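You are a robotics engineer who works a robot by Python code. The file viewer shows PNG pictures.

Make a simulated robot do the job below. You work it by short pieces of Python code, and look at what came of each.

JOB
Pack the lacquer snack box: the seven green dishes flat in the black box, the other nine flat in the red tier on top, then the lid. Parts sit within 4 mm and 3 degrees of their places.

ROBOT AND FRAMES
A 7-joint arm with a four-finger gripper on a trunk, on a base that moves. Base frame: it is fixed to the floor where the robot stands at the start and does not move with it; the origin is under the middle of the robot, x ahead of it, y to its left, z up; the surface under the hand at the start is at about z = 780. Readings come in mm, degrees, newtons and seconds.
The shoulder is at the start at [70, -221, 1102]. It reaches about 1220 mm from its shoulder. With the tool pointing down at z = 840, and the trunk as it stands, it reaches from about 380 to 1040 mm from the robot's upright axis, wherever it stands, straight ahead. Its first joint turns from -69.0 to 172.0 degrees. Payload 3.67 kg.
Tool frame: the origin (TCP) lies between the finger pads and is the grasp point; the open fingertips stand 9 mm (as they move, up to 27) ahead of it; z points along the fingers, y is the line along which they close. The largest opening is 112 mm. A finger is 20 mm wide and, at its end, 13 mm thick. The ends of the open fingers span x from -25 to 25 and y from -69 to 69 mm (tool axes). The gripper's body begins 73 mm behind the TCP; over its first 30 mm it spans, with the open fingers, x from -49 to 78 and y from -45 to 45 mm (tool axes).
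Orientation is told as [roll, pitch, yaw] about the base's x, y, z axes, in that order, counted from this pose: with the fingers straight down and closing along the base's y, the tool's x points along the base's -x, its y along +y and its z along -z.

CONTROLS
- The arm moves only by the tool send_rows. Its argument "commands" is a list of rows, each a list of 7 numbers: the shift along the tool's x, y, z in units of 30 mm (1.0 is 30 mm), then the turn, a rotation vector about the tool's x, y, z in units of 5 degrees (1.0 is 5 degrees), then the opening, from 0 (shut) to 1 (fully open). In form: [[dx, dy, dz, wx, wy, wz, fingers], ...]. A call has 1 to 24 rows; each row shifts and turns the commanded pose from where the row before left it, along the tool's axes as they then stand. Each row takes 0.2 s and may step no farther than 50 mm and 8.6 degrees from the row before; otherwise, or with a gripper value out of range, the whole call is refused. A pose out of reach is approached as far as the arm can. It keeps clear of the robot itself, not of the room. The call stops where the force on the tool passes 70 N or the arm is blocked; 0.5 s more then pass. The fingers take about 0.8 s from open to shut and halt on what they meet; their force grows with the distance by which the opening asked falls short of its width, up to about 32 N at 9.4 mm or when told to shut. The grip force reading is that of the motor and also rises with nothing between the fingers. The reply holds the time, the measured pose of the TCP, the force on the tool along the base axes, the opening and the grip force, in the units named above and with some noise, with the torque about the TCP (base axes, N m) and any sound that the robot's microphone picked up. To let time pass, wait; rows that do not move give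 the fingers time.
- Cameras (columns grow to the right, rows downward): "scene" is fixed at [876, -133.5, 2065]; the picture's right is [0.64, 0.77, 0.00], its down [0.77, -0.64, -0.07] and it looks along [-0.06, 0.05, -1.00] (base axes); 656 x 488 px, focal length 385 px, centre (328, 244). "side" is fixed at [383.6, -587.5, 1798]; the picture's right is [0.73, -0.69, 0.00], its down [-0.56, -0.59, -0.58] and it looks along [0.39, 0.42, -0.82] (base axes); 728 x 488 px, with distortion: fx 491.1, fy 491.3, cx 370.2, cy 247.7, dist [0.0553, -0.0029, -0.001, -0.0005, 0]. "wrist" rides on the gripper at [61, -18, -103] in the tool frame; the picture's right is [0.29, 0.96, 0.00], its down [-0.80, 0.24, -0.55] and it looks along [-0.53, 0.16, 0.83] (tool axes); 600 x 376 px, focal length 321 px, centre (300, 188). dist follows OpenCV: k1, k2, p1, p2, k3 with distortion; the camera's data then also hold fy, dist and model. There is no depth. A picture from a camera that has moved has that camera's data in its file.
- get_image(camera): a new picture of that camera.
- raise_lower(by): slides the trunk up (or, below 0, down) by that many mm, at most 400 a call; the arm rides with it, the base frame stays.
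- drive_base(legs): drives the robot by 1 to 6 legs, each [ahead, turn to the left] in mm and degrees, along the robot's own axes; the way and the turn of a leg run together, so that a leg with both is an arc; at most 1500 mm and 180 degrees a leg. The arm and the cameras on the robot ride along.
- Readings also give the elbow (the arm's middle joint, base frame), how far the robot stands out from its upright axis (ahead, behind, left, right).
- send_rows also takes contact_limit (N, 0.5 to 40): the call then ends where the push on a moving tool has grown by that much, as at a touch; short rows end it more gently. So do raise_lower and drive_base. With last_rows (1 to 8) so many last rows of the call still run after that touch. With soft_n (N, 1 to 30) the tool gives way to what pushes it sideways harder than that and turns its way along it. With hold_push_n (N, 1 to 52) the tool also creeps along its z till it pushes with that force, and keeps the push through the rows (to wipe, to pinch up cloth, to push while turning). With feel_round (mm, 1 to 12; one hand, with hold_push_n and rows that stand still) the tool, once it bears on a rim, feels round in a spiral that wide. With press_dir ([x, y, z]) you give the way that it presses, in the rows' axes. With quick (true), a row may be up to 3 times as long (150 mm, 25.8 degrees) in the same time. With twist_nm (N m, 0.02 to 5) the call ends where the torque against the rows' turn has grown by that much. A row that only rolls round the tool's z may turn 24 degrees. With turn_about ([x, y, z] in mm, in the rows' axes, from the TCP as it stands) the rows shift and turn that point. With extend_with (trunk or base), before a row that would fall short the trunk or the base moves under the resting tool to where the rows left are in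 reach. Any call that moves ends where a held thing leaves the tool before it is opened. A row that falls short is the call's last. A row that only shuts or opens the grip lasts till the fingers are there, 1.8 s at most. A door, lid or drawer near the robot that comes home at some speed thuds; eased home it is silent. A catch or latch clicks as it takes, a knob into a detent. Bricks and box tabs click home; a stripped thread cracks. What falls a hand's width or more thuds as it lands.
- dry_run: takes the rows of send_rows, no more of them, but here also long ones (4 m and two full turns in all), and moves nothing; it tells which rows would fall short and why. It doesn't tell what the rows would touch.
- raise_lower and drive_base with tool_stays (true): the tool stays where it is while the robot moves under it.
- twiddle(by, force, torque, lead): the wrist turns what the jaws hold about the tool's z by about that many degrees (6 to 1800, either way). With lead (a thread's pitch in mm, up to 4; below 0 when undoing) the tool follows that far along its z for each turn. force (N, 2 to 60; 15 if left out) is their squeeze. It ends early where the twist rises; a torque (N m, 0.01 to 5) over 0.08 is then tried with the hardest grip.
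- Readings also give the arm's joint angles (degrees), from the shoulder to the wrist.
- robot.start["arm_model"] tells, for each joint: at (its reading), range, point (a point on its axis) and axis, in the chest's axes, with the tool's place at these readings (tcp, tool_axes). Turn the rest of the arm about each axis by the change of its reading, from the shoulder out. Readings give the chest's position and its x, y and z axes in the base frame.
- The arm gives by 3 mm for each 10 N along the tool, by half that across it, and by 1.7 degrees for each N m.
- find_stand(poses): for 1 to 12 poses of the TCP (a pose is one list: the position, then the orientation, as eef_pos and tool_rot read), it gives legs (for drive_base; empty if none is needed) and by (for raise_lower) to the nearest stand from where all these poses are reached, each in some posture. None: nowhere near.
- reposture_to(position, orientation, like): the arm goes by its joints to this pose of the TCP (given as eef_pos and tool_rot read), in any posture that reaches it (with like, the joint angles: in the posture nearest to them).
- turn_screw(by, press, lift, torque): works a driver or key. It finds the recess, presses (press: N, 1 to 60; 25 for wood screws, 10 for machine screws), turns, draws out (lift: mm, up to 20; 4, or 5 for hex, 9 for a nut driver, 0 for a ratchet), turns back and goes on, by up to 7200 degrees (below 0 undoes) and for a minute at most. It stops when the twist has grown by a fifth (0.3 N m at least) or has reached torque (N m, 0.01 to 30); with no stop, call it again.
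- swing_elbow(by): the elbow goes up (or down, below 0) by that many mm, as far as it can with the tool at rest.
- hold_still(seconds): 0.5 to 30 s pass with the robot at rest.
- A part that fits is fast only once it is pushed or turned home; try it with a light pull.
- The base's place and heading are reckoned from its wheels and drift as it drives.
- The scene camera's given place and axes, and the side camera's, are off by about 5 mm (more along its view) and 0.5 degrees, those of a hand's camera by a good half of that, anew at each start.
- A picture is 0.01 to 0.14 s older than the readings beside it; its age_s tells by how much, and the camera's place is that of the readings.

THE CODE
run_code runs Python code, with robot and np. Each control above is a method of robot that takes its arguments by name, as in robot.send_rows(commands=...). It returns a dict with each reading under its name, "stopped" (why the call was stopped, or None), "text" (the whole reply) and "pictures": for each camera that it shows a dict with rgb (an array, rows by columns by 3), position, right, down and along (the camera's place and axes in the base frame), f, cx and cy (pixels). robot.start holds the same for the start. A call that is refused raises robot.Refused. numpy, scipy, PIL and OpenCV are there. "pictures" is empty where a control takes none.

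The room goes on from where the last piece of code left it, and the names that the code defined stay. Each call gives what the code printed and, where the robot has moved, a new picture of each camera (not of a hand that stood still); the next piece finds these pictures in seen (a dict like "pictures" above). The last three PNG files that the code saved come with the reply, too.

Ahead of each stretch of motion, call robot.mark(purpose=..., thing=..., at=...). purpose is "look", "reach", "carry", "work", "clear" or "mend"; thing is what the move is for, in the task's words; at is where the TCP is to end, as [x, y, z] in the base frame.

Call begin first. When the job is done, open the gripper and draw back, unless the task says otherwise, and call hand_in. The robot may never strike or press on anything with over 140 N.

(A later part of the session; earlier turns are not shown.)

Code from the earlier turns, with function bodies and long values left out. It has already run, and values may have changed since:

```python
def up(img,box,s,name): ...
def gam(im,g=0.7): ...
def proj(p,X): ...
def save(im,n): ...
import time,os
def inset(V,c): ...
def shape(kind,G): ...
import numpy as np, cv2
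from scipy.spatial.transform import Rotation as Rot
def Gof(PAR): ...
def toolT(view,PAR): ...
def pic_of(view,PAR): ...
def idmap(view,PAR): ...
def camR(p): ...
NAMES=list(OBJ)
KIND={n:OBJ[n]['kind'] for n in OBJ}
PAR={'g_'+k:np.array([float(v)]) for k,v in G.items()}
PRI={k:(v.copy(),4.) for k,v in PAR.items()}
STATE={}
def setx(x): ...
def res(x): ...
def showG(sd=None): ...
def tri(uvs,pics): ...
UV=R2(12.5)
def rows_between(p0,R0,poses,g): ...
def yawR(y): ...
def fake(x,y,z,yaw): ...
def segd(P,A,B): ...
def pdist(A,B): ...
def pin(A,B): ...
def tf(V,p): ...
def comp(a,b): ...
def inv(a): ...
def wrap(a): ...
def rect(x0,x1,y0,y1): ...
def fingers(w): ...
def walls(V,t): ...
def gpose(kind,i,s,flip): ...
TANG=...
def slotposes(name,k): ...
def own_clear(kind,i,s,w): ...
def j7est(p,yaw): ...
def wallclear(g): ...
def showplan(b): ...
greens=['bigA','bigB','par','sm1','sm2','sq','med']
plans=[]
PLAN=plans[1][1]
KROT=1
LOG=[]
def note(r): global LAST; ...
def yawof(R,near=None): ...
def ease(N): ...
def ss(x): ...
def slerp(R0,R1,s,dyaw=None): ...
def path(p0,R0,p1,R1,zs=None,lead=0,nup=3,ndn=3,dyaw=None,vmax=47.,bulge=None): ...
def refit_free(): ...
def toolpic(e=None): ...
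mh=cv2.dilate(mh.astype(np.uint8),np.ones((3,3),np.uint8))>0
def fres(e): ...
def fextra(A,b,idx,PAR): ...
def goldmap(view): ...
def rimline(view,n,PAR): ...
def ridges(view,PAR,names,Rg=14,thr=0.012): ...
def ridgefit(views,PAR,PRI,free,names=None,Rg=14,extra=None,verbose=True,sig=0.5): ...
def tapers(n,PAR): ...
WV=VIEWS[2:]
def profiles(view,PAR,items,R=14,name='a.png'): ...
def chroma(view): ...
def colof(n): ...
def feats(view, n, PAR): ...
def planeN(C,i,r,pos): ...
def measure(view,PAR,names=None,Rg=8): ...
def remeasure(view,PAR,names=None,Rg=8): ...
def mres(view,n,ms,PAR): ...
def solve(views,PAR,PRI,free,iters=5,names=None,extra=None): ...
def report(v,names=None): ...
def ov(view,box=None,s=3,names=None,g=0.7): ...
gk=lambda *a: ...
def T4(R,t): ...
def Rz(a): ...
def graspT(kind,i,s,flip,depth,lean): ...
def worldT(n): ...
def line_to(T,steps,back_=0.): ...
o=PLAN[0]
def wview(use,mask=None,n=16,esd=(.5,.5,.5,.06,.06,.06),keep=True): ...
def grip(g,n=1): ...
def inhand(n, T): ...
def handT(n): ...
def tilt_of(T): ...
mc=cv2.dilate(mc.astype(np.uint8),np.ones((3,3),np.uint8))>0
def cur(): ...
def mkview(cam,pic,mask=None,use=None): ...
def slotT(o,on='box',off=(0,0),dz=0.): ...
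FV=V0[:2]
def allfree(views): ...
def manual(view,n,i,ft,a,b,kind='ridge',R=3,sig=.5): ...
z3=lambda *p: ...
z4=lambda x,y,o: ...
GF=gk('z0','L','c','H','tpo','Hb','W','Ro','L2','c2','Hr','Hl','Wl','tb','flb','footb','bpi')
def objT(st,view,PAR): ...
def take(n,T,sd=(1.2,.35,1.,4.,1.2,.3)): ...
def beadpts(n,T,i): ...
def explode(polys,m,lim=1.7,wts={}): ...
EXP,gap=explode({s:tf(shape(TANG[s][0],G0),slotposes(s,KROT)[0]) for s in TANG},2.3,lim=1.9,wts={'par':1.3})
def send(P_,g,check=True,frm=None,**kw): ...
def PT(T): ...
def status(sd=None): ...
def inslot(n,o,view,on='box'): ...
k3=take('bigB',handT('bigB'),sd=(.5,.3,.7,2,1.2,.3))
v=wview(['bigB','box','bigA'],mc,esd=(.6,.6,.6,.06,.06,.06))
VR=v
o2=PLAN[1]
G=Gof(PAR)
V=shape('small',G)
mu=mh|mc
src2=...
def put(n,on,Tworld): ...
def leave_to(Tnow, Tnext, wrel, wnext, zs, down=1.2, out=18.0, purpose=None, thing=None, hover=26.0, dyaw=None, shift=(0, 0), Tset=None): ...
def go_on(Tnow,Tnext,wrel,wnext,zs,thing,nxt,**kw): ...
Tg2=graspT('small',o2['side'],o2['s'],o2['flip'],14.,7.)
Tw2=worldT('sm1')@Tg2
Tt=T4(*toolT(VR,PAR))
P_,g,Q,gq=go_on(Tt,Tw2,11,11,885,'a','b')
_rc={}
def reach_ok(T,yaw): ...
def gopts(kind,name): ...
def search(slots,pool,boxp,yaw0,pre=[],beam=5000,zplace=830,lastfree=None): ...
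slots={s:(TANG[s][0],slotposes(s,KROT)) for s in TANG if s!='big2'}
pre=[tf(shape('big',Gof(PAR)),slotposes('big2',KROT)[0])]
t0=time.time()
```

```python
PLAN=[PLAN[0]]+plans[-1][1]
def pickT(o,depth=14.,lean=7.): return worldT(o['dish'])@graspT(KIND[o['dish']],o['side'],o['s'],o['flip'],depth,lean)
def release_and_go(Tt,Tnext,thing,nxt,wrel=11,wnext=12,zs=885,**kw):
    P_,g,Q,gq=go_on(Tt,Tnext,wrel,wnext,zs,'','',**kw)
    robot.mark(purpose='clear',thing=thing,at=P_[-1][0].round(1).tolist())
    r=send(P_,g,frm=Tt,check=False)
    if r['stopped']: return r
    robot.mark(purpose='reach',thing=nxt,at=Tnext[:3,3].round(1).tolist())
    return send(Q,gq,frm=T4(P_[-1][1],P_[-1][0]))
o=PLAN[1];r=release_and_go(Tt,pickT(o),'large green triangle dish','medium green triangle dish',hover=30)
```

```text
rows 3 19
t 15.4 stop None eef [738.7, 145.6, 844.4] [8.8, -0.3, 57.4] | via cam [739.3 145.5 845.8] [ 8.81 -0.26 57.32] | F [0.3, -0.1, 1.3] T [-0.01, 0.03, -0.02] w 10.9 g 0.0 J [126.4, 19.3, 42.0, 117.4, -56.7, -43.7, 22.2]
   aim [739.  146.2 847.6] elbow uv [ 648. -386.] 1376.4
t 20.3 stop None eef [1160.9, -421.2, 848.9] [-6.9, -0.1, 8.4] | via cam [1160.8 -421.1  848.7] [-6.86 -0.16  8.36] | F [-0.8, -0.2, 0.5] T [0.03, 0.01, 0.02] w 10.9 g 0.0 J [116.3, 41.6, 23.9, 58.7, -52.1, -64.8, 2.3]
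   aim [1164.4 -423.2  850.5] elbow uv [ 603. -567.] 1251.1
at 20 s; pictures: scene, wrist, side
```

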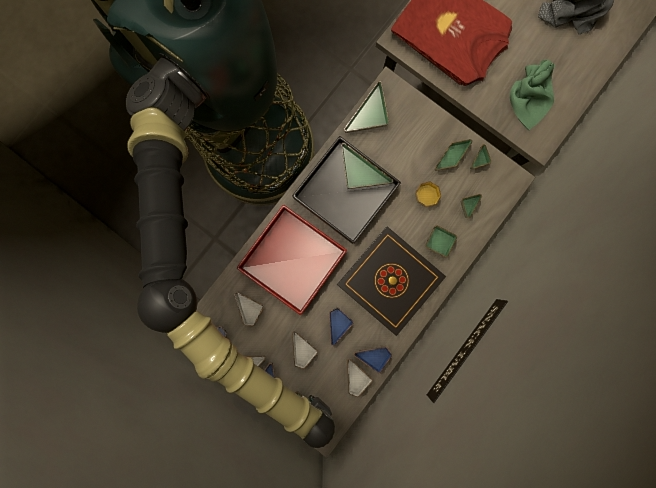

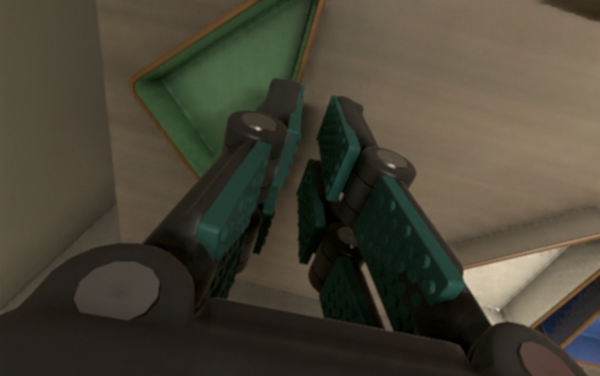

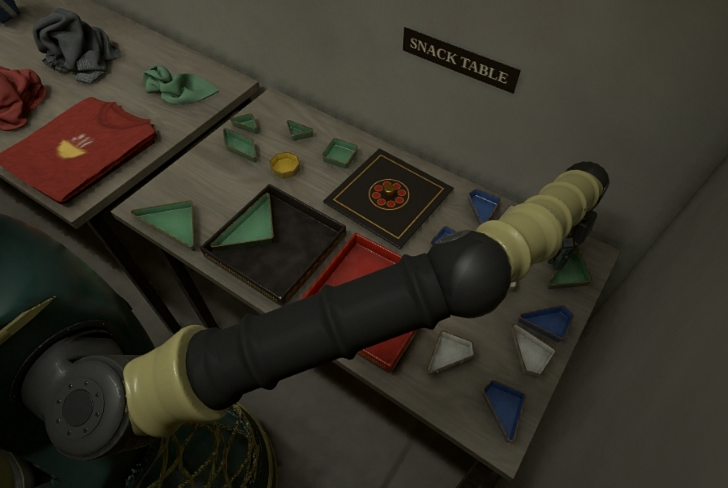

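```python
CMD=T4(Q[-1][1],np.array([1164.1,-423.1,848.6]))
def send(P_,g,check=True,frm=None,trust=0.,**kw):
    global CMD
    F=CMD if frm is None else frm;rows=rows_between(F[:3,3],F[:3,:3],P_,g)
    if check:
        t=robot.dry_run(commands=rows[:24])['text']
        if 'every row is in reach' not in t: print('DRY:',t);raise RuntimeError('reach')
    for a in range(0,len(rows),24):
        r=robot.send_rows(commands=rows[a:a+24],**kw)
        if r['stopped']: break
    CMD=CMD@np.linalg.inv(F)@T4(P_[-1][1],P_[-1][0]);note(r);p,R=cur()
    if r['stopped']: CMD[2,3]=p[2]-1.5;print('   STOPPED')
    e=p-CMD[:3,3];er=np.degrees(Rot.from_matrix(R@CMD[:3,:3].T).as_rotvec());LOG[-1].update(err=e,er=er)
    print('   err',e.round(1),er.round(2),'elbow uv',(np.array(r['elbow'][:2])@UV).round(),r['elbow'][2])
    if trust and not r['stopped']: CMD[:3,3]+=trust*e;CMD[:3,:3]=Rot.from_rotvec(np.radians(er*trust)).as_matrix()@CMD[:3,:3]
    return r
def look(names,mask,Rgs=(12,4,3),full=False,fixed=(),show=True):
    v=wview(names,mask,esd=(.6,.6,.6,.06,.06,.06))
    for Rg in Rgs:
        remeasure(v,PAR,Rg=Rg)
        free=[v['ekey']]+[STATE[n][0] for n in names if n not in fixed]
        sd=solve(FV+WV,PAR,PRI,free,iters=5,names=names)
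    if full: sd=solve(FV+WV,PAR,PRI,allfree(FV+WV)+GF,iters=5);status()
    if show: report(v)
    print('e',PAR[v['ekey']].round(2),{n:(PAR[STATE[n][0]].round(2).tolist(),sd[STATE[n][0]].round(2).tolist()) for n in names if STATE[n][0] in sd})
    return v
print(PAR['med_0'],PAR['w1_0'])
v=look(['med','w1','b1'],mu,full=True);save(ov(v,g=.55),'a.png')
print((np.linalg.inv(T4(*toolT(v,PAR)))@pickT(o))[:3].round(3))
```

```text
Traceback (most recent call last):
  File "code37", line 2, in <module>
    CMD=T4(Q[-1][1],np.array([1164.1,-423.1,848.6]))
           ^
NameError: name 'Q' is not defined
at 20 s; pictures: none, as the robot has not moved
```

```python
CMD=T4(pickT(o)[:3,:3],np.array([1164.1,-423.1,848.6]))
def send(P_,g,check=True,frm=None,trust=0.,**kw):
    global CMD
    F=CMD if frm is None else frm;rows=rows_between(F[:3,3],F[:3,:3],P_,g)
    if check:
        t=robot.dry_run(commands=rows[:24])['text']
        if 'every row is in reach' not in t: print('DRY:',t);raise RuntimeError('reach')
    for a in range(0,len(rows),24):
        r=robot.send_rows(commands=rows[a:a+24],**kw)
        if r['stopped']: break
    CMD=CMD@np.linalg.inv(F)@T4(P_[-1][1],P_[-1][0]);note(r);p,R=cur()
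    if r['stopped']: CMD[2,3]=p[2]-1.5;print('   STOPPED')
    e=p-CMD[:3,3];er=np.degrees(Rot.from_matrix(R@CMD[:3,:3].T).as_rotvec());LOG[-1].update(err=e,er=er)
    print('   err',e.round(1),er.round(2),'elbow uv',(np.array(r['elbow'][:2])@UV).round(),r['elbow'][2])
    if trust and not r['stopped']: CMD[:3,3]+=trust*e;CMD[:3,:3]=Rot.from_rotvec(np.radians(er*trust)).as_matrix()@CMD[:3,:3]
    return r
def look(names,mask,Rgs=(12,4,3),full=False,fixed=(),show=True):
    v=wview(names,mask,esd=(.6,.6,.6,.06,.06,.06))
    for Rg in Rgs:
        remeasure(v,PAR,Rg=Rg)
        free=[v['ekey']]+[STATE[n][0] for n in names if n not in fixed]
        sd=solve(FV+WV,PAR,PRI,free,iters=5,names=names)
    if full: sd=solve(FV+WV,PAR,PRI,allfree(FV+WV)+GF,iters=5);status()
    if show: report(v)
    print('e',PAR[v['ekey']].round(2),{n:(PAR[STATE[n][0]].round(2).tolist(),sd[STATE[n][0]].round(2).tolist()) for n in names if STATE[n][0] in sd})
    return v
print(PAR['med_0'],PAR['w1_0'])
v=look(['med','w1','b1'],mu,full=True);save(ov(v,g=.55),'a.png')
print((np.linalg.inv(T4(*toolT(v,PAR)))@pickT(o))[:3].round(3))
```

```text
[1168.94970409 -454.28919925 -171.62624993] [1191.46530238 -267.52690273   97.18458829]
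{'L': 238.18, 'c': 0.36, 'Ro': 45.84, 'c2': 0.36, 'L2': 240.39, 'H': 25.22, 'W': 252.91, 'tb': 5.43, 'Hb': 41.36, 'flb': 6.96, 'Hr': 48.34, 'Hl': 7.56, 'Wl': 253.91, 'z0': 782.07, 'tpo': 4.34, 'bpi': 1.81, 'footb': -0.0, 'flv': -0.74} cam [-1.18  0.48  1.39  0.25  0.   -0.18  0.01]
wrist med.0(0.2,0.2) med.1(0.4,-0.1) med.2(0.3,-0.1) w1.2(0.8,0.3) b1.1(0.1,0.0)
e [-0.12  0.28  0.18 -0.03 -0.   -0.01] {'med': ([1172.43, -457.75, -171.28], [0.67, 0.64, 0.21]), 'w1': ([1194.37, -269.87, 96.22], [0.89, 0.75, 0.51]), 'b1': ([1179.61, -183.81, -74.57], [0.92, 0.76, 0.78])}
[[ 1.0000e+00  7.0000e-03  2.0000e-03 -5.9430e+00]
 [-7.0000e-03  1.0000e+00 -2.0000e-03 -6.8590e+00]
 [-2.0000e-03  2.0000e-03  1.0000e+00  2.9923e+01]]
at 20 s; pictures: a.png
```

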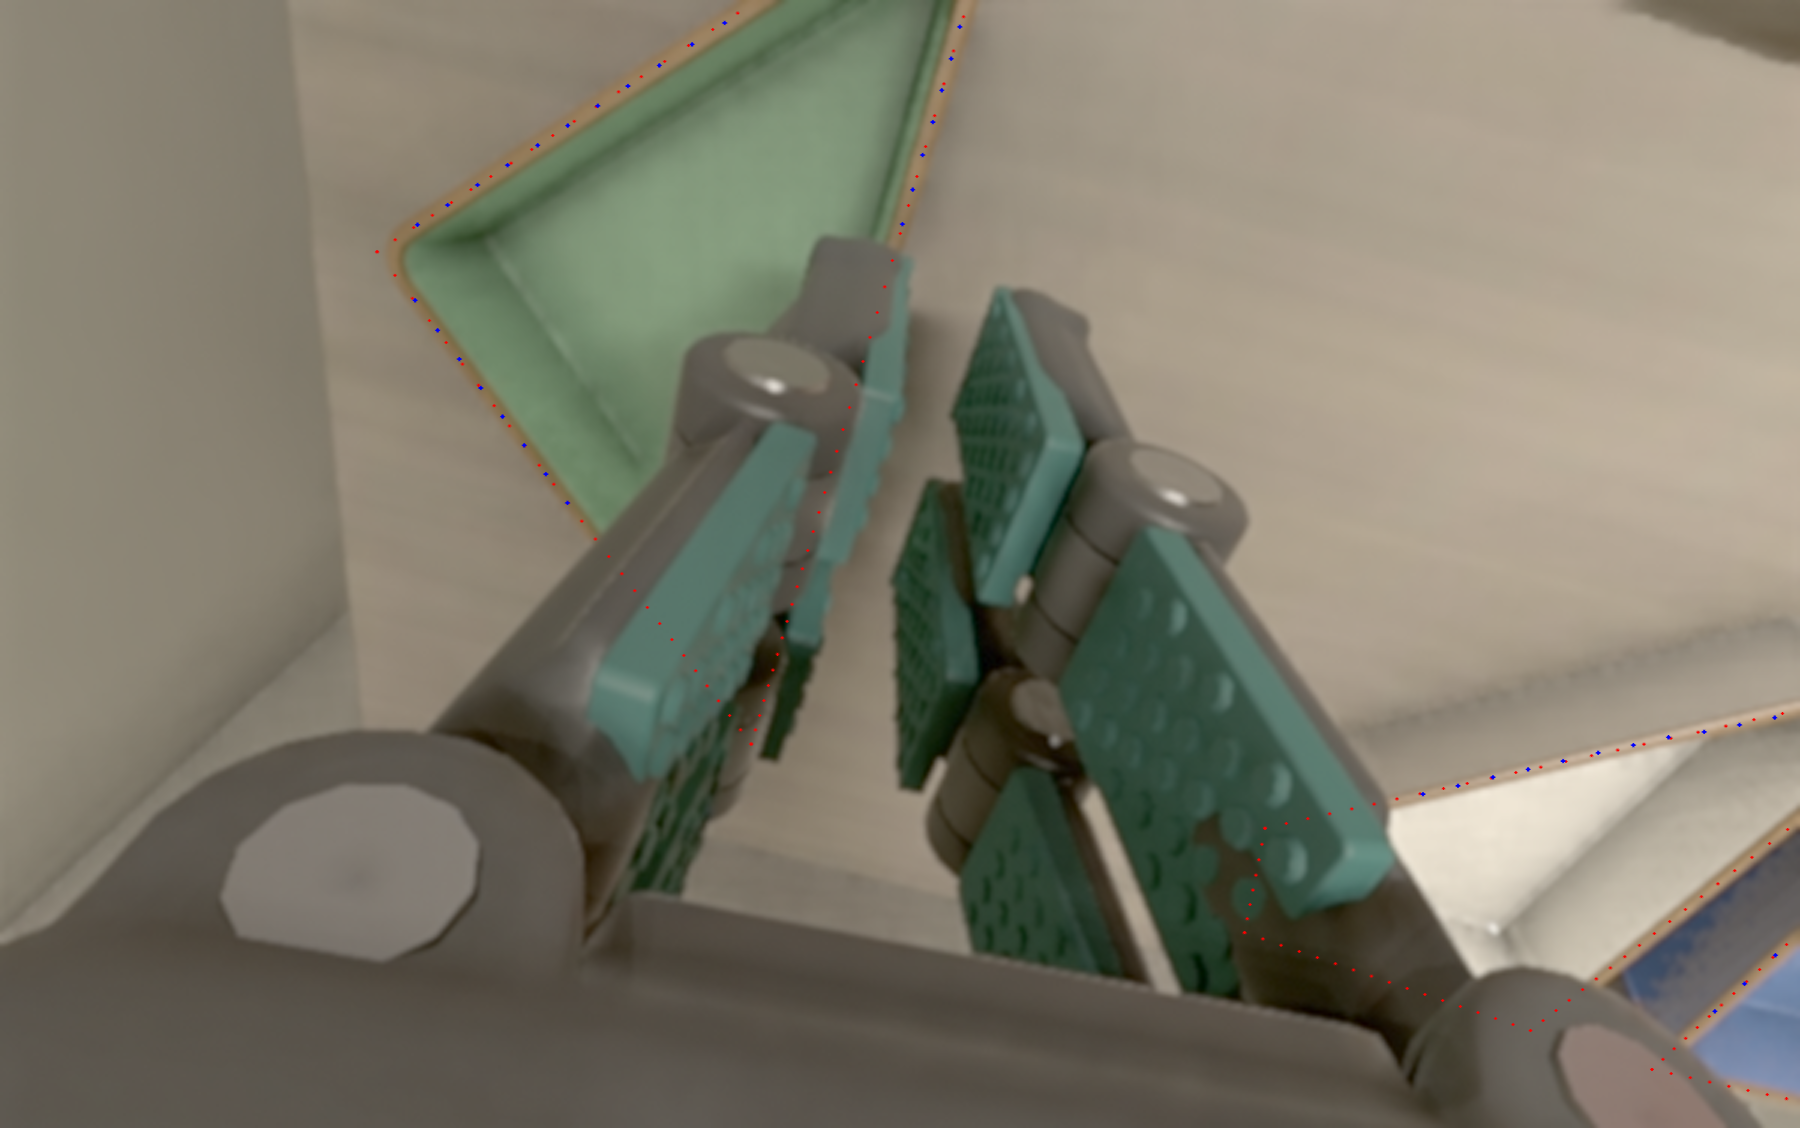

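```python
LEAN=8.5;DEPTH=16.
def pickT(o,depth=None,lean=None): return worldT(o['dish'])@graspT(KIND[o['dish']],o['side'],o['s'],o['flip'],depth or DEPTH,lean or LEAN)
def blend(A,B,a): return T4(Rot.from_rotvec(Rot.from_matrix(B[:3,:3]@A[:3,:3].T).as_rotvec()*a).as_matrix()@A[:3,:3],A[:3,3]+(B[:3,3]-A[:3,3])*a)
def descend(v,Tw,w,thing,steps=(24,18,9,2,0),mix=.5,lim=5):
    F=blend(CMD,T4(*toolT(v,PAR)),mix)
    robot.mark(purpose='reach',thing=thing,at=Tw[:3,3].round(1).tolist())
    return send(line_to(Tw,steps),w/112,frm=F,contact_limit=lim)
r=descend(v,pickT(o),13,'medium green triangle dish')
v=look(['med','w1'],mu,Rgs=(6,3));print((np.linalg.inv(T4(*toolT(v,PAR)))@pickT(o))[:3].round(3))
```

```text
t 22.2 stop None eef [1168.0, -430.9, 818.9] [-8.5, 0.2, 8.4] | via cam [1168.2 -431.3  817.9] [-8.39  0.09  8.4 ] | F [-0.1, 0.3, -0.6] T [0.0, 0.02, 0.03] w 13.3 g 0.1 J [113.1, 40.6, 23.4, 56.2, -51.8, -63.2, 1.6]
   err [-1.8  0.3  0.6] [ 0.16  0.03 -0.33] elbow uv [ 618. -565.] 1232.1
wrist med.0(-0.4,0.4) med.1(1.0,-0.1) med.2(0.4,-0.1) w1.2(-0.0,1.2)
e [-0.57  0.41  0.32 -0.01  0.01 -0.01] {'med': ([1172.44, -457.75, -171.26], [0.11, 0.09, 0.11]), 'w1': ([1194.43, -269.79, 96.78], [0.48, 0.39, 0.44])}
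[[ 1.     0.006 -0.003 -0.753]
 [-0.006  1.    -0.002  0.464]
 [ 0.003  0.002  1.     0.654]]
at 22 s; pictures: scene, wrist, side
```

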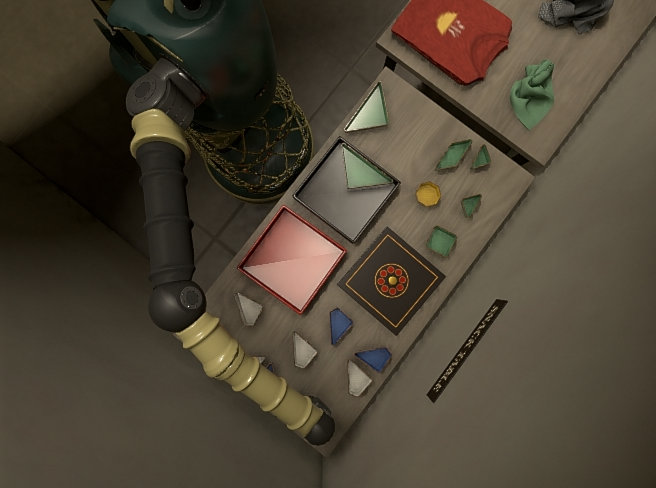

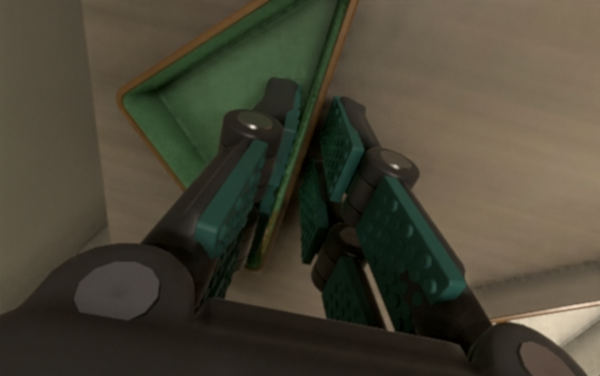

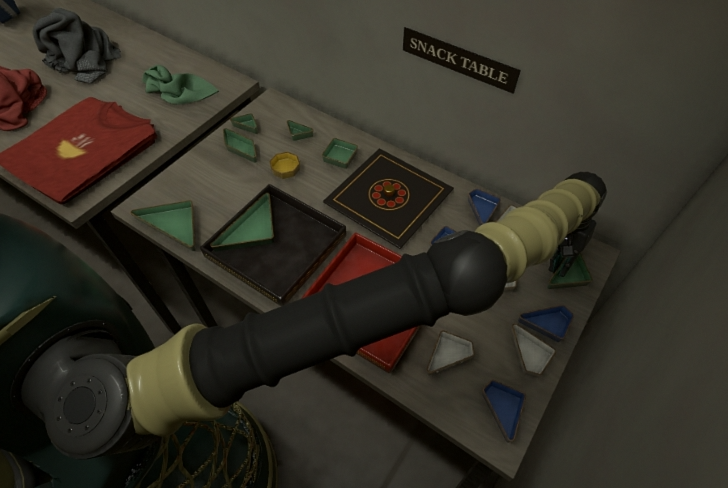

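```python
def grasp(o,v,thing,depth=None,lean=None,n=None):
    n=o['dish'];Tg=graspT(KIND[n],o['side'],o['s'],o['flip'],depth or DEPTH,lean or LEAN)
    D=np.linalg.inv(T4(*toolT(v,PAR)))@worldT(n)@Tg
    r=grip(0.)
    if not 1.5<r['width']<6.5: print('GRIP WIDTH?',r['width']);return None
    return take(n,T4(np.eye(3),[D[0,3],0,D[2,3]])@np.linalg.inv(Tg),sd=(.6,.3,.8,2.5,.8,.3))
def carry(o,thing,on='box',dz=44,zs=890,away=(0,0),**kw):
    Tq=slotT(o,on,off=EXP[o['slot']]+np.array(away),dz=dz)@np.linalg.inv(handT(o['dish']))
    P_=path(*PT(CMD),*PT(Tq),zs=zs,lead=2,**kw);print('rows',len(P_))
    robot.mark(purpose='carry',thing=thing,at=(Tq[:3,3]-[0,0,dz]).round(1).tolist())
    return send(P_,0.)
def ease(N):
    r=min(2.5,N/2.);r2=min(3.5,N/2.);t=np.arange(N)+.5;w=np.minimum(np.minimum(t/r,((N-t)/r2)**1.3),1.);return np.cumsum(w)/w.sum()
k=grasp(o,v,'medium green triangle dish')
if k:
    r=carry(o,'medium green triangle dish',away=(-1,1))
    v=look(['med','bigB','box'],mc,Rgs=(7,3),full=True);inslot('med',o,v);inslot('bigB',PLAN[0],v);save(ov(v,g=.55),'a.png')
```

```text
t 22.7 stop None eef [1167.7, -430.8, 819.0] [-8.4, 0.3, 8.4] | via cam [1167.8 -431.2  818. ] [-8.32  0.11  8.41] | F [0.2, 0.2, -0.7] T [-0.01, 0.04, 0.0] w 3.1 g 29.3 J [113.1, 40.6, 23.5, 56.2, -51.8, -63.3, 1.5]
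   > mean force: [-0.11, -0.24, 0.22]
rows 19
t 27.5 stop None eef [777.5, 52.8, 869.8] [-8.3, 0.1, 57.3] | via cam [775.8  51.5 870. ] [-8.33  0.2  57.25] | F [0.1, 0.9, -1.2] T [0.04, -0.01, -0.01] w 3.1 g 28.9 J [136.0, 19.2, 33.1, 123.6, -72.2, -45.3, 31.7]
   err [-0.3  1.6  0.3] [-0.07  0.25 -0.21] elbow uv [ 596. -387.] 1438.2
{'L': 239.33, 'c': 0.49, 'Ro': 45.91, 'c2': 0.38, 'L2': 240.63, 'H': 25.31, 'W': 253.19, 'tb': 5.45, 'Hb': 41.73, 'flb': 8.72, 'Hr': 48.17, 'Hl': 7.51, 'Wl': 253.88, 'z0': 781.96, 'tpo': 4.4, 'bpi': 1.95, 'footb': 0.31, 'flv': -1.85} cam [-1.17  0.58  1.19  0.32  0.01 -0.18 -0.02]
wrist med.0(-0.1,0.3) bigB.0(0.2,-0.4) bigB.1(-0.2,0.1) bigB.2(-0.1,-0.0) box.0OT(-1.3,0.5) box.2OT(0.2,-0.1) box.2HI(0.9,0.6)
e [-0.2   0.56 -0.49 -0.03 -0.02 -0.01] {'med': ([0.0, 0.03, -0.03, 0.25, -0.03, -0.02], [0.6, 0.25, 0.78, 2.03, 0.77, 0.24]), 'bigB': ([688.21, 175.13, -167.7], [0.68, 0.56, 0.31]), 'box': ([705.96, 96.07, 12.53], [0.4, 0.41, 0.14])}
med off [-0.31  2.76] yaw -0.26 z 50.93 tilt [-0.2   0.06] want [ 1.29 -1.29]
bigB off [-0.17  1.25] yaw -0.23 z 8.72 tilt [-0.  0.] want [-0.93  1.29]
at 28 s; pictures: scene, wrist, side, a.png
```

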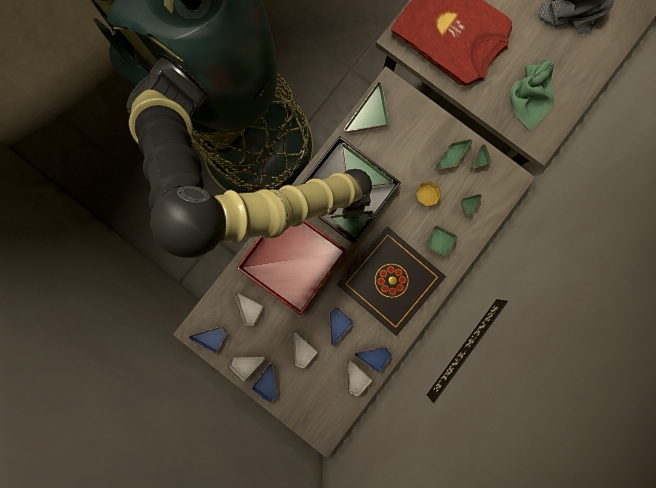

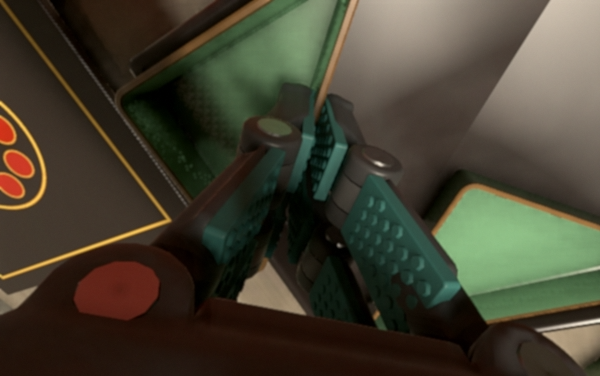

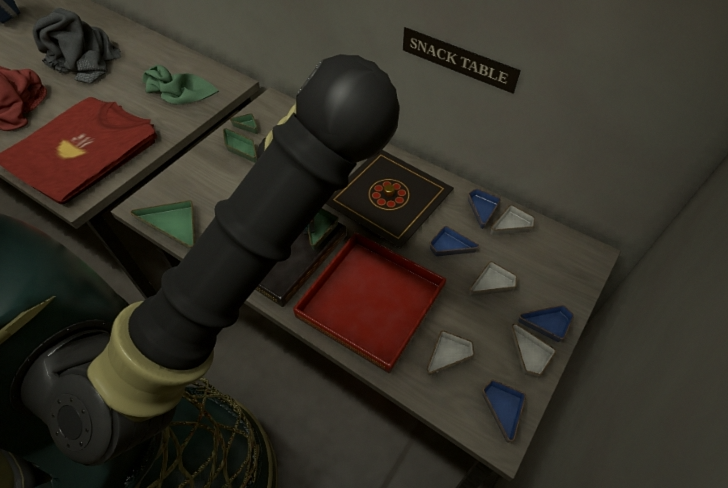

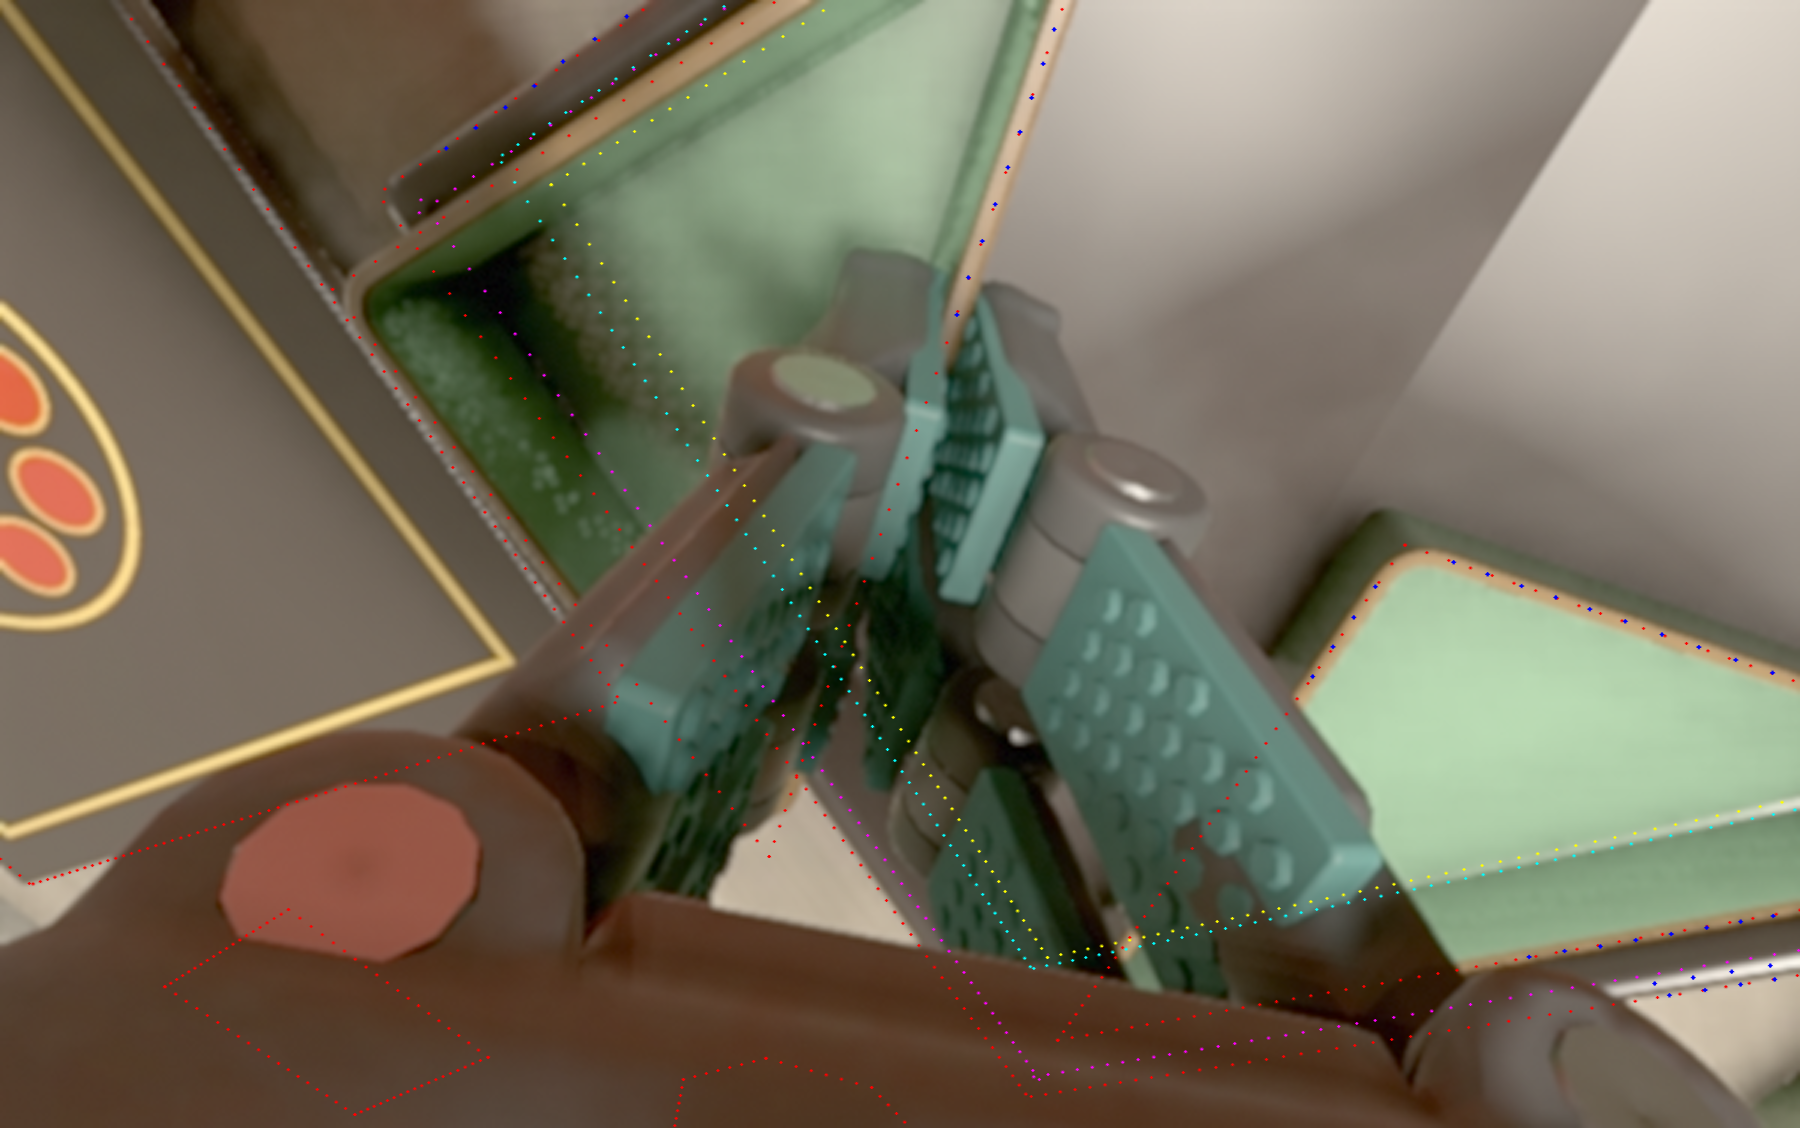

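```python
ch=chroma(v);pic=pic_of(v,PAR);F=feats(v,'med',PAR);C=F['rim'][0];ID=idmap(v,PAR)
for i in(1,2):
    X=C[i]+(C[(i+1)%3]-C[i])*(.75 if i==1 else .2);q=proj(pic,X);nr=planeN(C,i,0,pic['position']);nn=np.array([nr@pic['right'],nr@pic['down']]);nn/=np.linalg.norm(nn)
    print(i,q.round(1),ID[int(q[1]),int(q[0])],NAMES.index('med')*32)
    for d in range(-12,13,2):
        p=q+nn*d;print('  ',d,ch[int(p[1]),int(p[0])].round(2),end='')
    print()
save(ov(v,(80,0,400,240),5,names=['med'],g=.55),'a.png')
```

```text
1 [161.9  63.3] 193 192
   -12 [ 0.32  0.66 15.73]   -10 [ 0.3   0.66 14.88]   -8 [ 0.32  0.65 13.46]   -6 [ 0.37  0.74 11.04]   -4 [ 0.45  0.83 11.15]   -2 [ 0.34  0.57 32.29]   0 [ 0.36  0.55 41.92]   2 [ 0.38  0.61 40.23]   4 [ 0.34  0.61 38.17]   6 [ 0.15  0.9  21.46]   8 [-0.23  0.69 23.71]   10 [-0.44  0.58 24.85]   12 [-0.49  0.61 23.29]
2 [147.6 144.1] 194 192
   -12 [ 0.2   0.34 33.83]   -10 [ 0.2   0.35 33.54]   -8 [ 0.19  0.34 32.25]   -6 [ 0.12  0.22 47.73]   -4 [ 0.09  0.15 86.83]   -2 [ 0.19  0.34 55.9 ]   0 [ 0.26  0.5  41.33]   2 [ 0.05  0.93 20.35]   4 [-0.27  0.75 22.92]   6 [-0.49  0.56 26.23]   8 [-0.45  0.43 31.62]   10 [-0.44  0.41 33.35]   12 [-0.47  0.42 31.31]
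at 28 s; pictures: a.png
```

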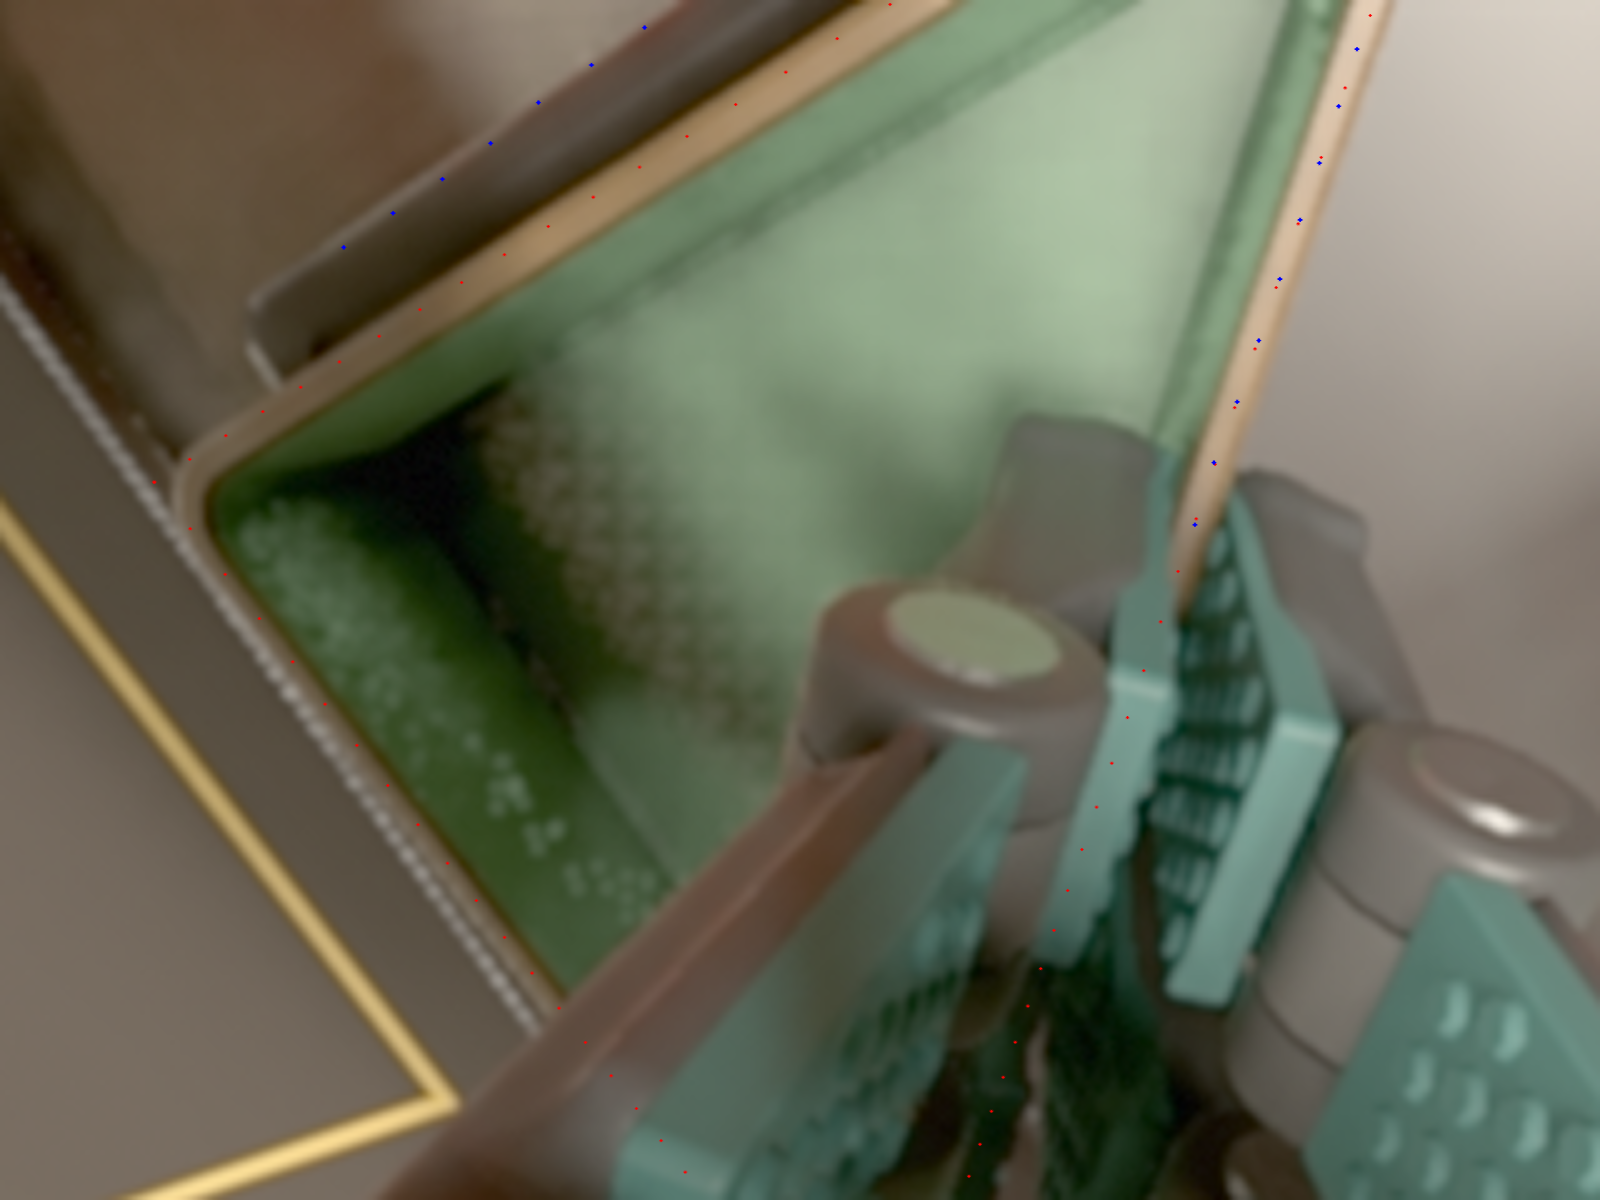

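```python
src2=src2.replace("m=I.mean(-1)+5","m=I.mean(-1)*.92+14")
src2=src2.replace("cst=(Wt[...,None]*rs**2).sum((1,2))+(lam[:,None]*(Cc-mu)**2).sum((1,2))","cw=np.array({'green':(1,.15),'blue':(.6,.4),'white':(1.3,1),'yellow':(.4,.8)}[colof(n)]);cst=(Wt[...,None]*rs**2*cw).sum((1,2))+(lam[:,None]*(Cc-mu)**2*cw).sum((1,2))")
exec(src2)
for u in WV+FV: u.pop('_ch',None)
PRI['g_flb']=(np.array([6.3]),.4)
for u in WV[2:]: remeasure(u,PAR,Rg=3)
sd=solve(FV+WV,PAR,PRI,allfree(FV+WV)+GF,iters=6);status();report(v)
EXP={'big1':np.array([-.9,0.]),'big2':np.array([-.3,1.]),'med':np.array([.9,-.9]),'s1':np.array([-.7,-.9]),'sq':np.array([-.3,-.4]),'s2':np.array([0.,.2]),'par':np.array([.7,.2])}
inslot('med',o,v);inslot('bigB',PLAN[0],v);print(PAR[k].round(2))
def lower(o,v,thing,on='box',away=(0,0),steps=((1,40),(1,30),(1,20),(.8,11),(.3,5),(0,2.8),(0,2)),mix=.5,lim=4):
    Hi=np.linalg.inv(handT(o['dish']));F=blend(CMD,T4(*toolT(v,PAR)),mix)
    P_=[PT(slotT(o,on,off=EXP[o['slot']]+np.array(away)*a,dz=dz)@Hi) for a,dz in steps]
    robot.mark(purpose='carry',thing=thing,at=(P_[-1][0]-[0,0,steps[-1][1]]).round(1).tolist())
    return send(P_,0.,frm=F,contact_limit=lim)
r=lower(o,v,'medium green triangle dish',away=(-1.2,1.2))
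take('med',handT('med'),sd=(.3,.2,.4,.7,.5,.2))
v=look(['med','bigB','box'],mc,Rgs=(5,3));inslot('med',o,v);save(ov(v,g=.55),'a.png')
```

```text
{'L': 239.86, 'c': 0.53, 'Ro': 45.91, 'c2': 0.37, 'L2': 240.59, 'H': 25.4, 'W': 253.1, 'tb': 5.43, 'Hb': 41.62, 'flb': 7.27, 'Hr': 48.3, 'Hl': 7.48, 'Wl': 253.87, 'z0': 782.37, 'tpo': 4.41, 'bpi': 1.85, 'footb': 0.17, 'flv': -0.74} cam [-1.09  0.5   0.83  0.31  0.04 -0.17 -0.09]
wrist med.0(0.1,0.3) med.1(0.2,0.4) med.2(-0.1,0.1) bigB.0(-0.4,-0.6) bigB.1(-0.3,0.0) bigB.2(-0.2,-0.2) box.0OT(-1.2,0.5) box.2OT(0.5,-0.0) box.2HI(1.5,0.7)
med off [-0.14  3.4 ] yaw -0.15 z 50.29 tilt [-0.67 -0.06] want [ 0.9 -0.9]
bigB off [-0.42  2.22] yaw -0.28 z 7.27 tilt [-0.  0.] want [-0.3  1. ]
[-0.43  0.11  0.14  0.65  0.19 -0.18]
t 29.8 stop None eef [778.0, 47.9, 829.5] [-7.9, -0.3, 57.3] | via cam [777.4  46.1 830.1] [-7.87 -0.36 57.34] | F [-0.7, 0.3, -0.2] T [0.01, 0.0, 0.04] w 3.1 g 28.5 J [132.7, 18.0, 30.8, 123.4, -76.8, -41.4, 35.0]
   err [-1.1 -0.3  1.2] [ 0.06  0.02 -0.16] elbow uv [ 620. -379.] 1419.0
wrist med.0(-0.1,0.6) med.1(0.6,0.2) med.2(0.1,-0.3) bigB.1(-0.2,0.1) bigB.2(0.1,0.1) box.1OT(0.2,-0.1)
e [ 0.73  0.67 -0.35  0.01  0.01 -0.03] {'med': ([-0.04, 0.02, -0.02, -0.18, -0.11, 0.01], [0.14, 0.09, 0.34, 0.34, 0.42, 0.12]), 'bigB': ([687.66, 176.1, -167.75], [0.22, 0.12, 0.25]), 'box': ([705.98, 96.01, 12.56], [0.06, 0.08, 0.07])}
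med off [ 0.75 -1.51] yaw -0.09 z 10.28 tilt [ 0.3  -0.05] want [ 0.9 -0.9]
at 30 s; pictures: scene, wrist, side, a.png
```

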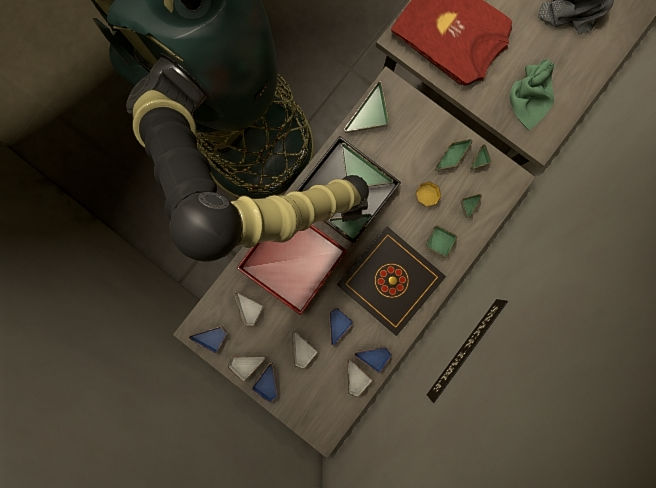

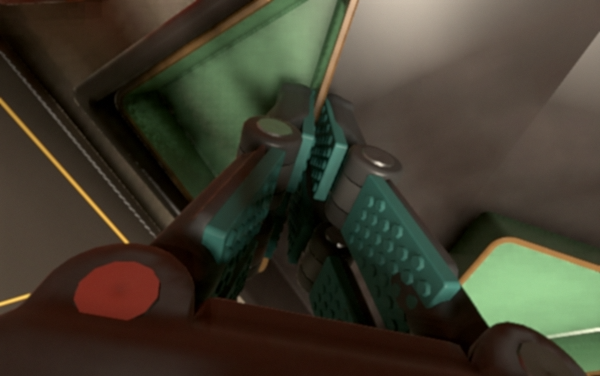

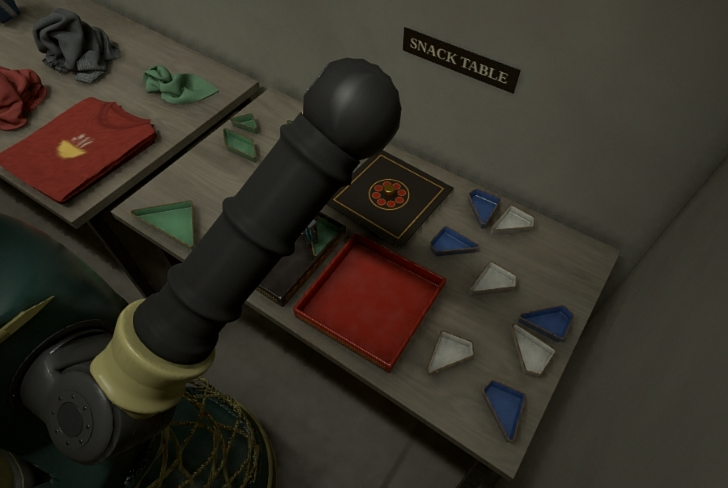

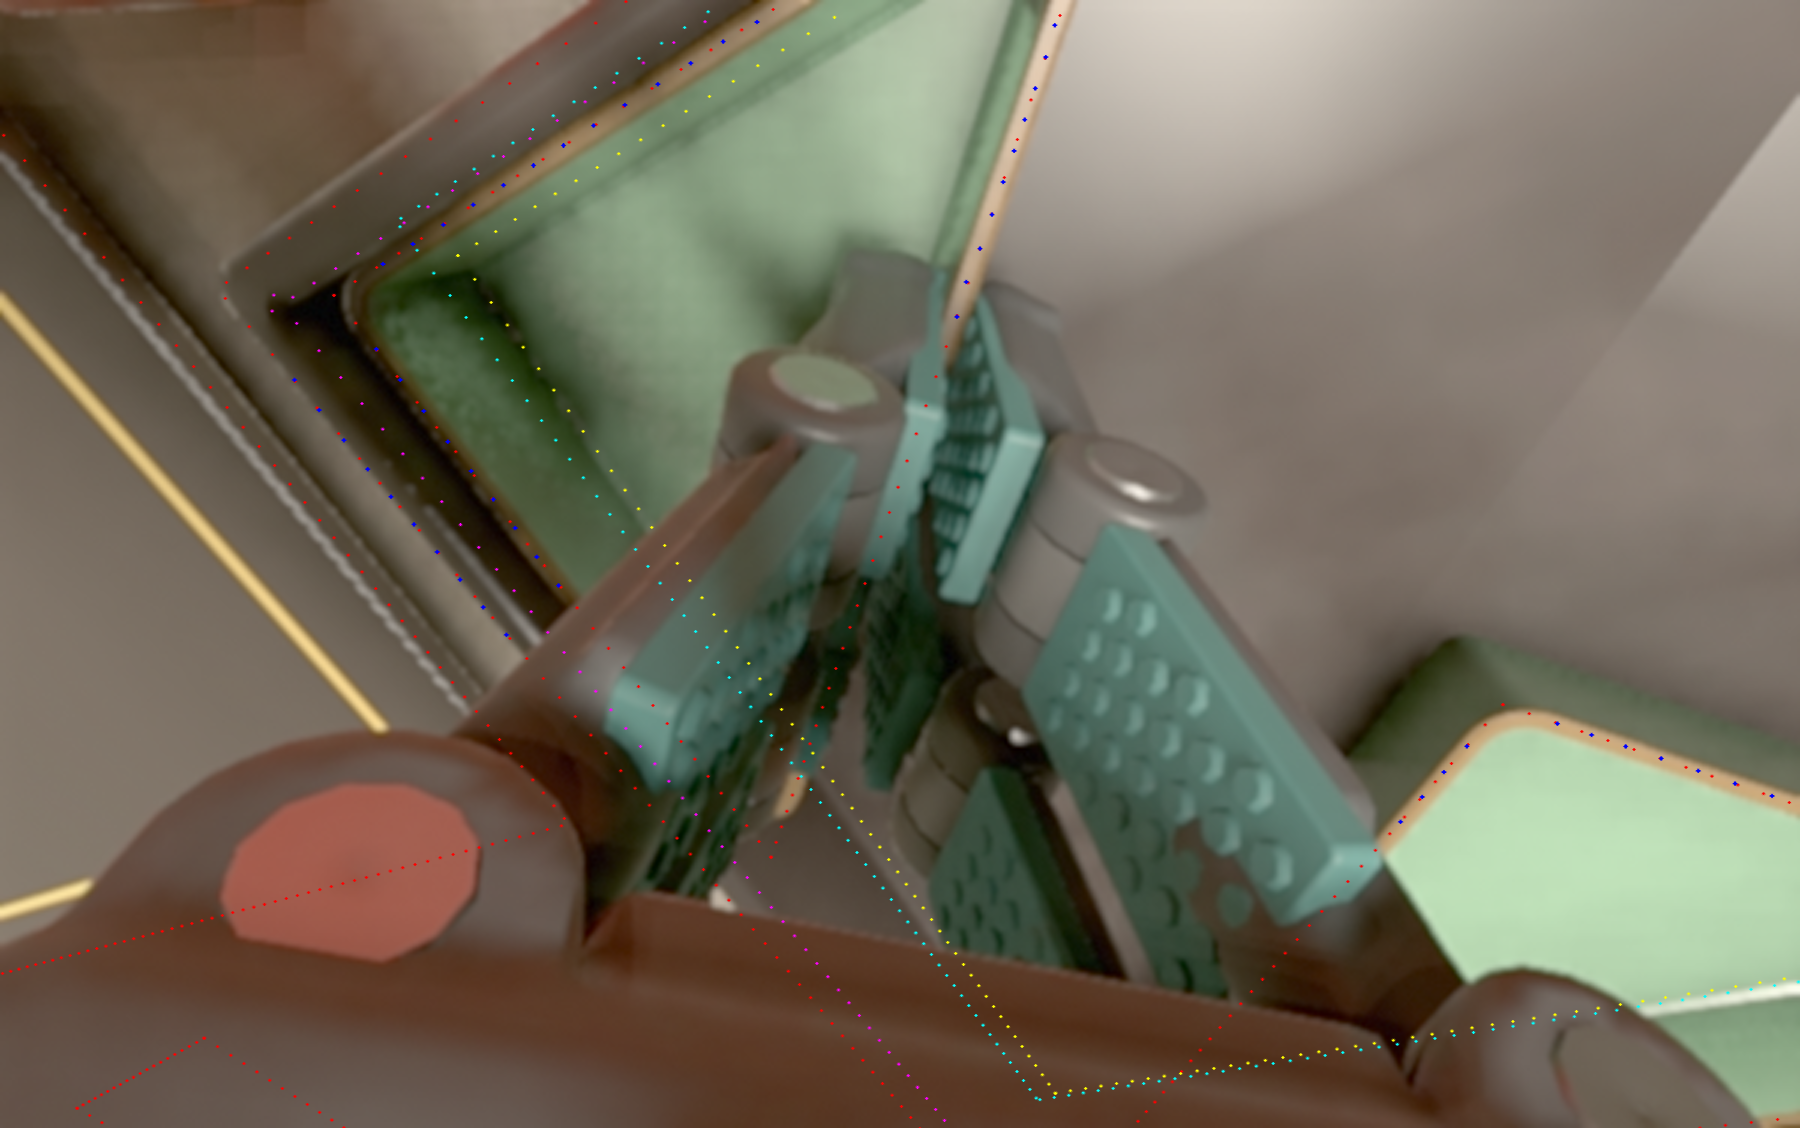

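```python
up(gam(np.clip(v['pic']['rgb'],0,255),0.45),(60,0,280,130),7,'a.png')
vh=WV[-2]
for u,a,b in((v,(250,247),(430,115)),(vh,(400,180),(520,88))):
    manual(u,'box',0,'OT',z3(*a),z3(*b),R=3,sig=.5);m=u['M'][-1];m['q']=m['q']+np.array([-.6,-.8])*1.0;print(m['q'].round(1))
    u['M']=[x for x in u['M'] if x.get('man') or (x['n'],x['i'],x['ft'])!=('box',0,'OT')];u['drop']=[('box',0,'OT')]
sd=solve(FV+WV,PAR,PRI,allfree(FV+WV)+GF,iters=6);status();report(v);report(vh);print(PAR['box_0'])
inslot('med',o,v);inslot('bigB',PLAN[0],v);inslot('bigB',PLAN[0],VR)
print([PAR[u['ekey']][:3].round(1).tolist() for u in WV])
save(ov(v,(60,0,280,130),7,g=.45),'b.png')
```

```text
[[ 93.2  73. ]
 [112.9  59.2]
 [132.   45.5]]
[[142.8  50.1]
 [162.2  36.8]]
{'L': 240.2, 'c': 0.57, 'Ro': 45.94, 'c2': 0.38, 'L2': 240.69, 'H': 25.4, 'W': 254.06, 'tb': 5.45, 'Hb': 41.73, 'flb': 7.38, 'Hr': 47.13, 'Hl': 7.48, 'Wl': 253.87, 'z0': 782.35, 'tpo': 4.4, 'bpi': 1.78, 'footb': 0.26, 'flv': -0.71} cam [-1.15  0.58  0.93  0.34  0.04 -0.16 -0.16]
wrist med.0(-0.1,0.6) med.1(0.6,0.1) med.2(0.1,-0.3) bigB.1(-0.1,0.2) bigB.2(0.1,0.1) box.1OT(0.2,0.2) box.0OT(-0.3,-0.3)
wrist med.0(0.1,0.3) med.1(0.2,0.4) med.2(-0.1,0.1) bigB.0(-0.4,-0.6) bigB.1(-0.3,-0.1) bigB.2(-0.3,-0.3) box.2OT(0.4,-0.0) box.2HI(1.3,0.7) box.0OT(0.2,0.3)
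[705.48657968  95.10311296  12.38273182]
med off [1.41 0.05] yaw 0.14 z 9.95 tilt [ 0.29 -0.07] want [ 0.9 -0.9]
bigB off [-0.32  2.71] yaw -0.03 z 7.38 tilt [-0.  0.] want [-0.3  1. ]
bigB off [-0.54  0.98] yaw 0.04 z 9.39 tilt [-0.36 -0.19] want [-0.3  1. ]
[[-1.8, 0.2, 1.2], [0.8, 0.6, -0.3], [0.7, -1.0, -0.9], [0.2, -0.1, -0.5], [-0.2, -0.2, 0.4], [-0.2, -0.8, 0.4], [-0.8, 0.0, 0.3], [0.2, 0.0, 0.1], [-0.3, 0.1, 0.2], [-0.4, 0.2, -0.3], [0.5, 1.0, -0.7]]
at 30 s; pictures: a.png, b.png
```

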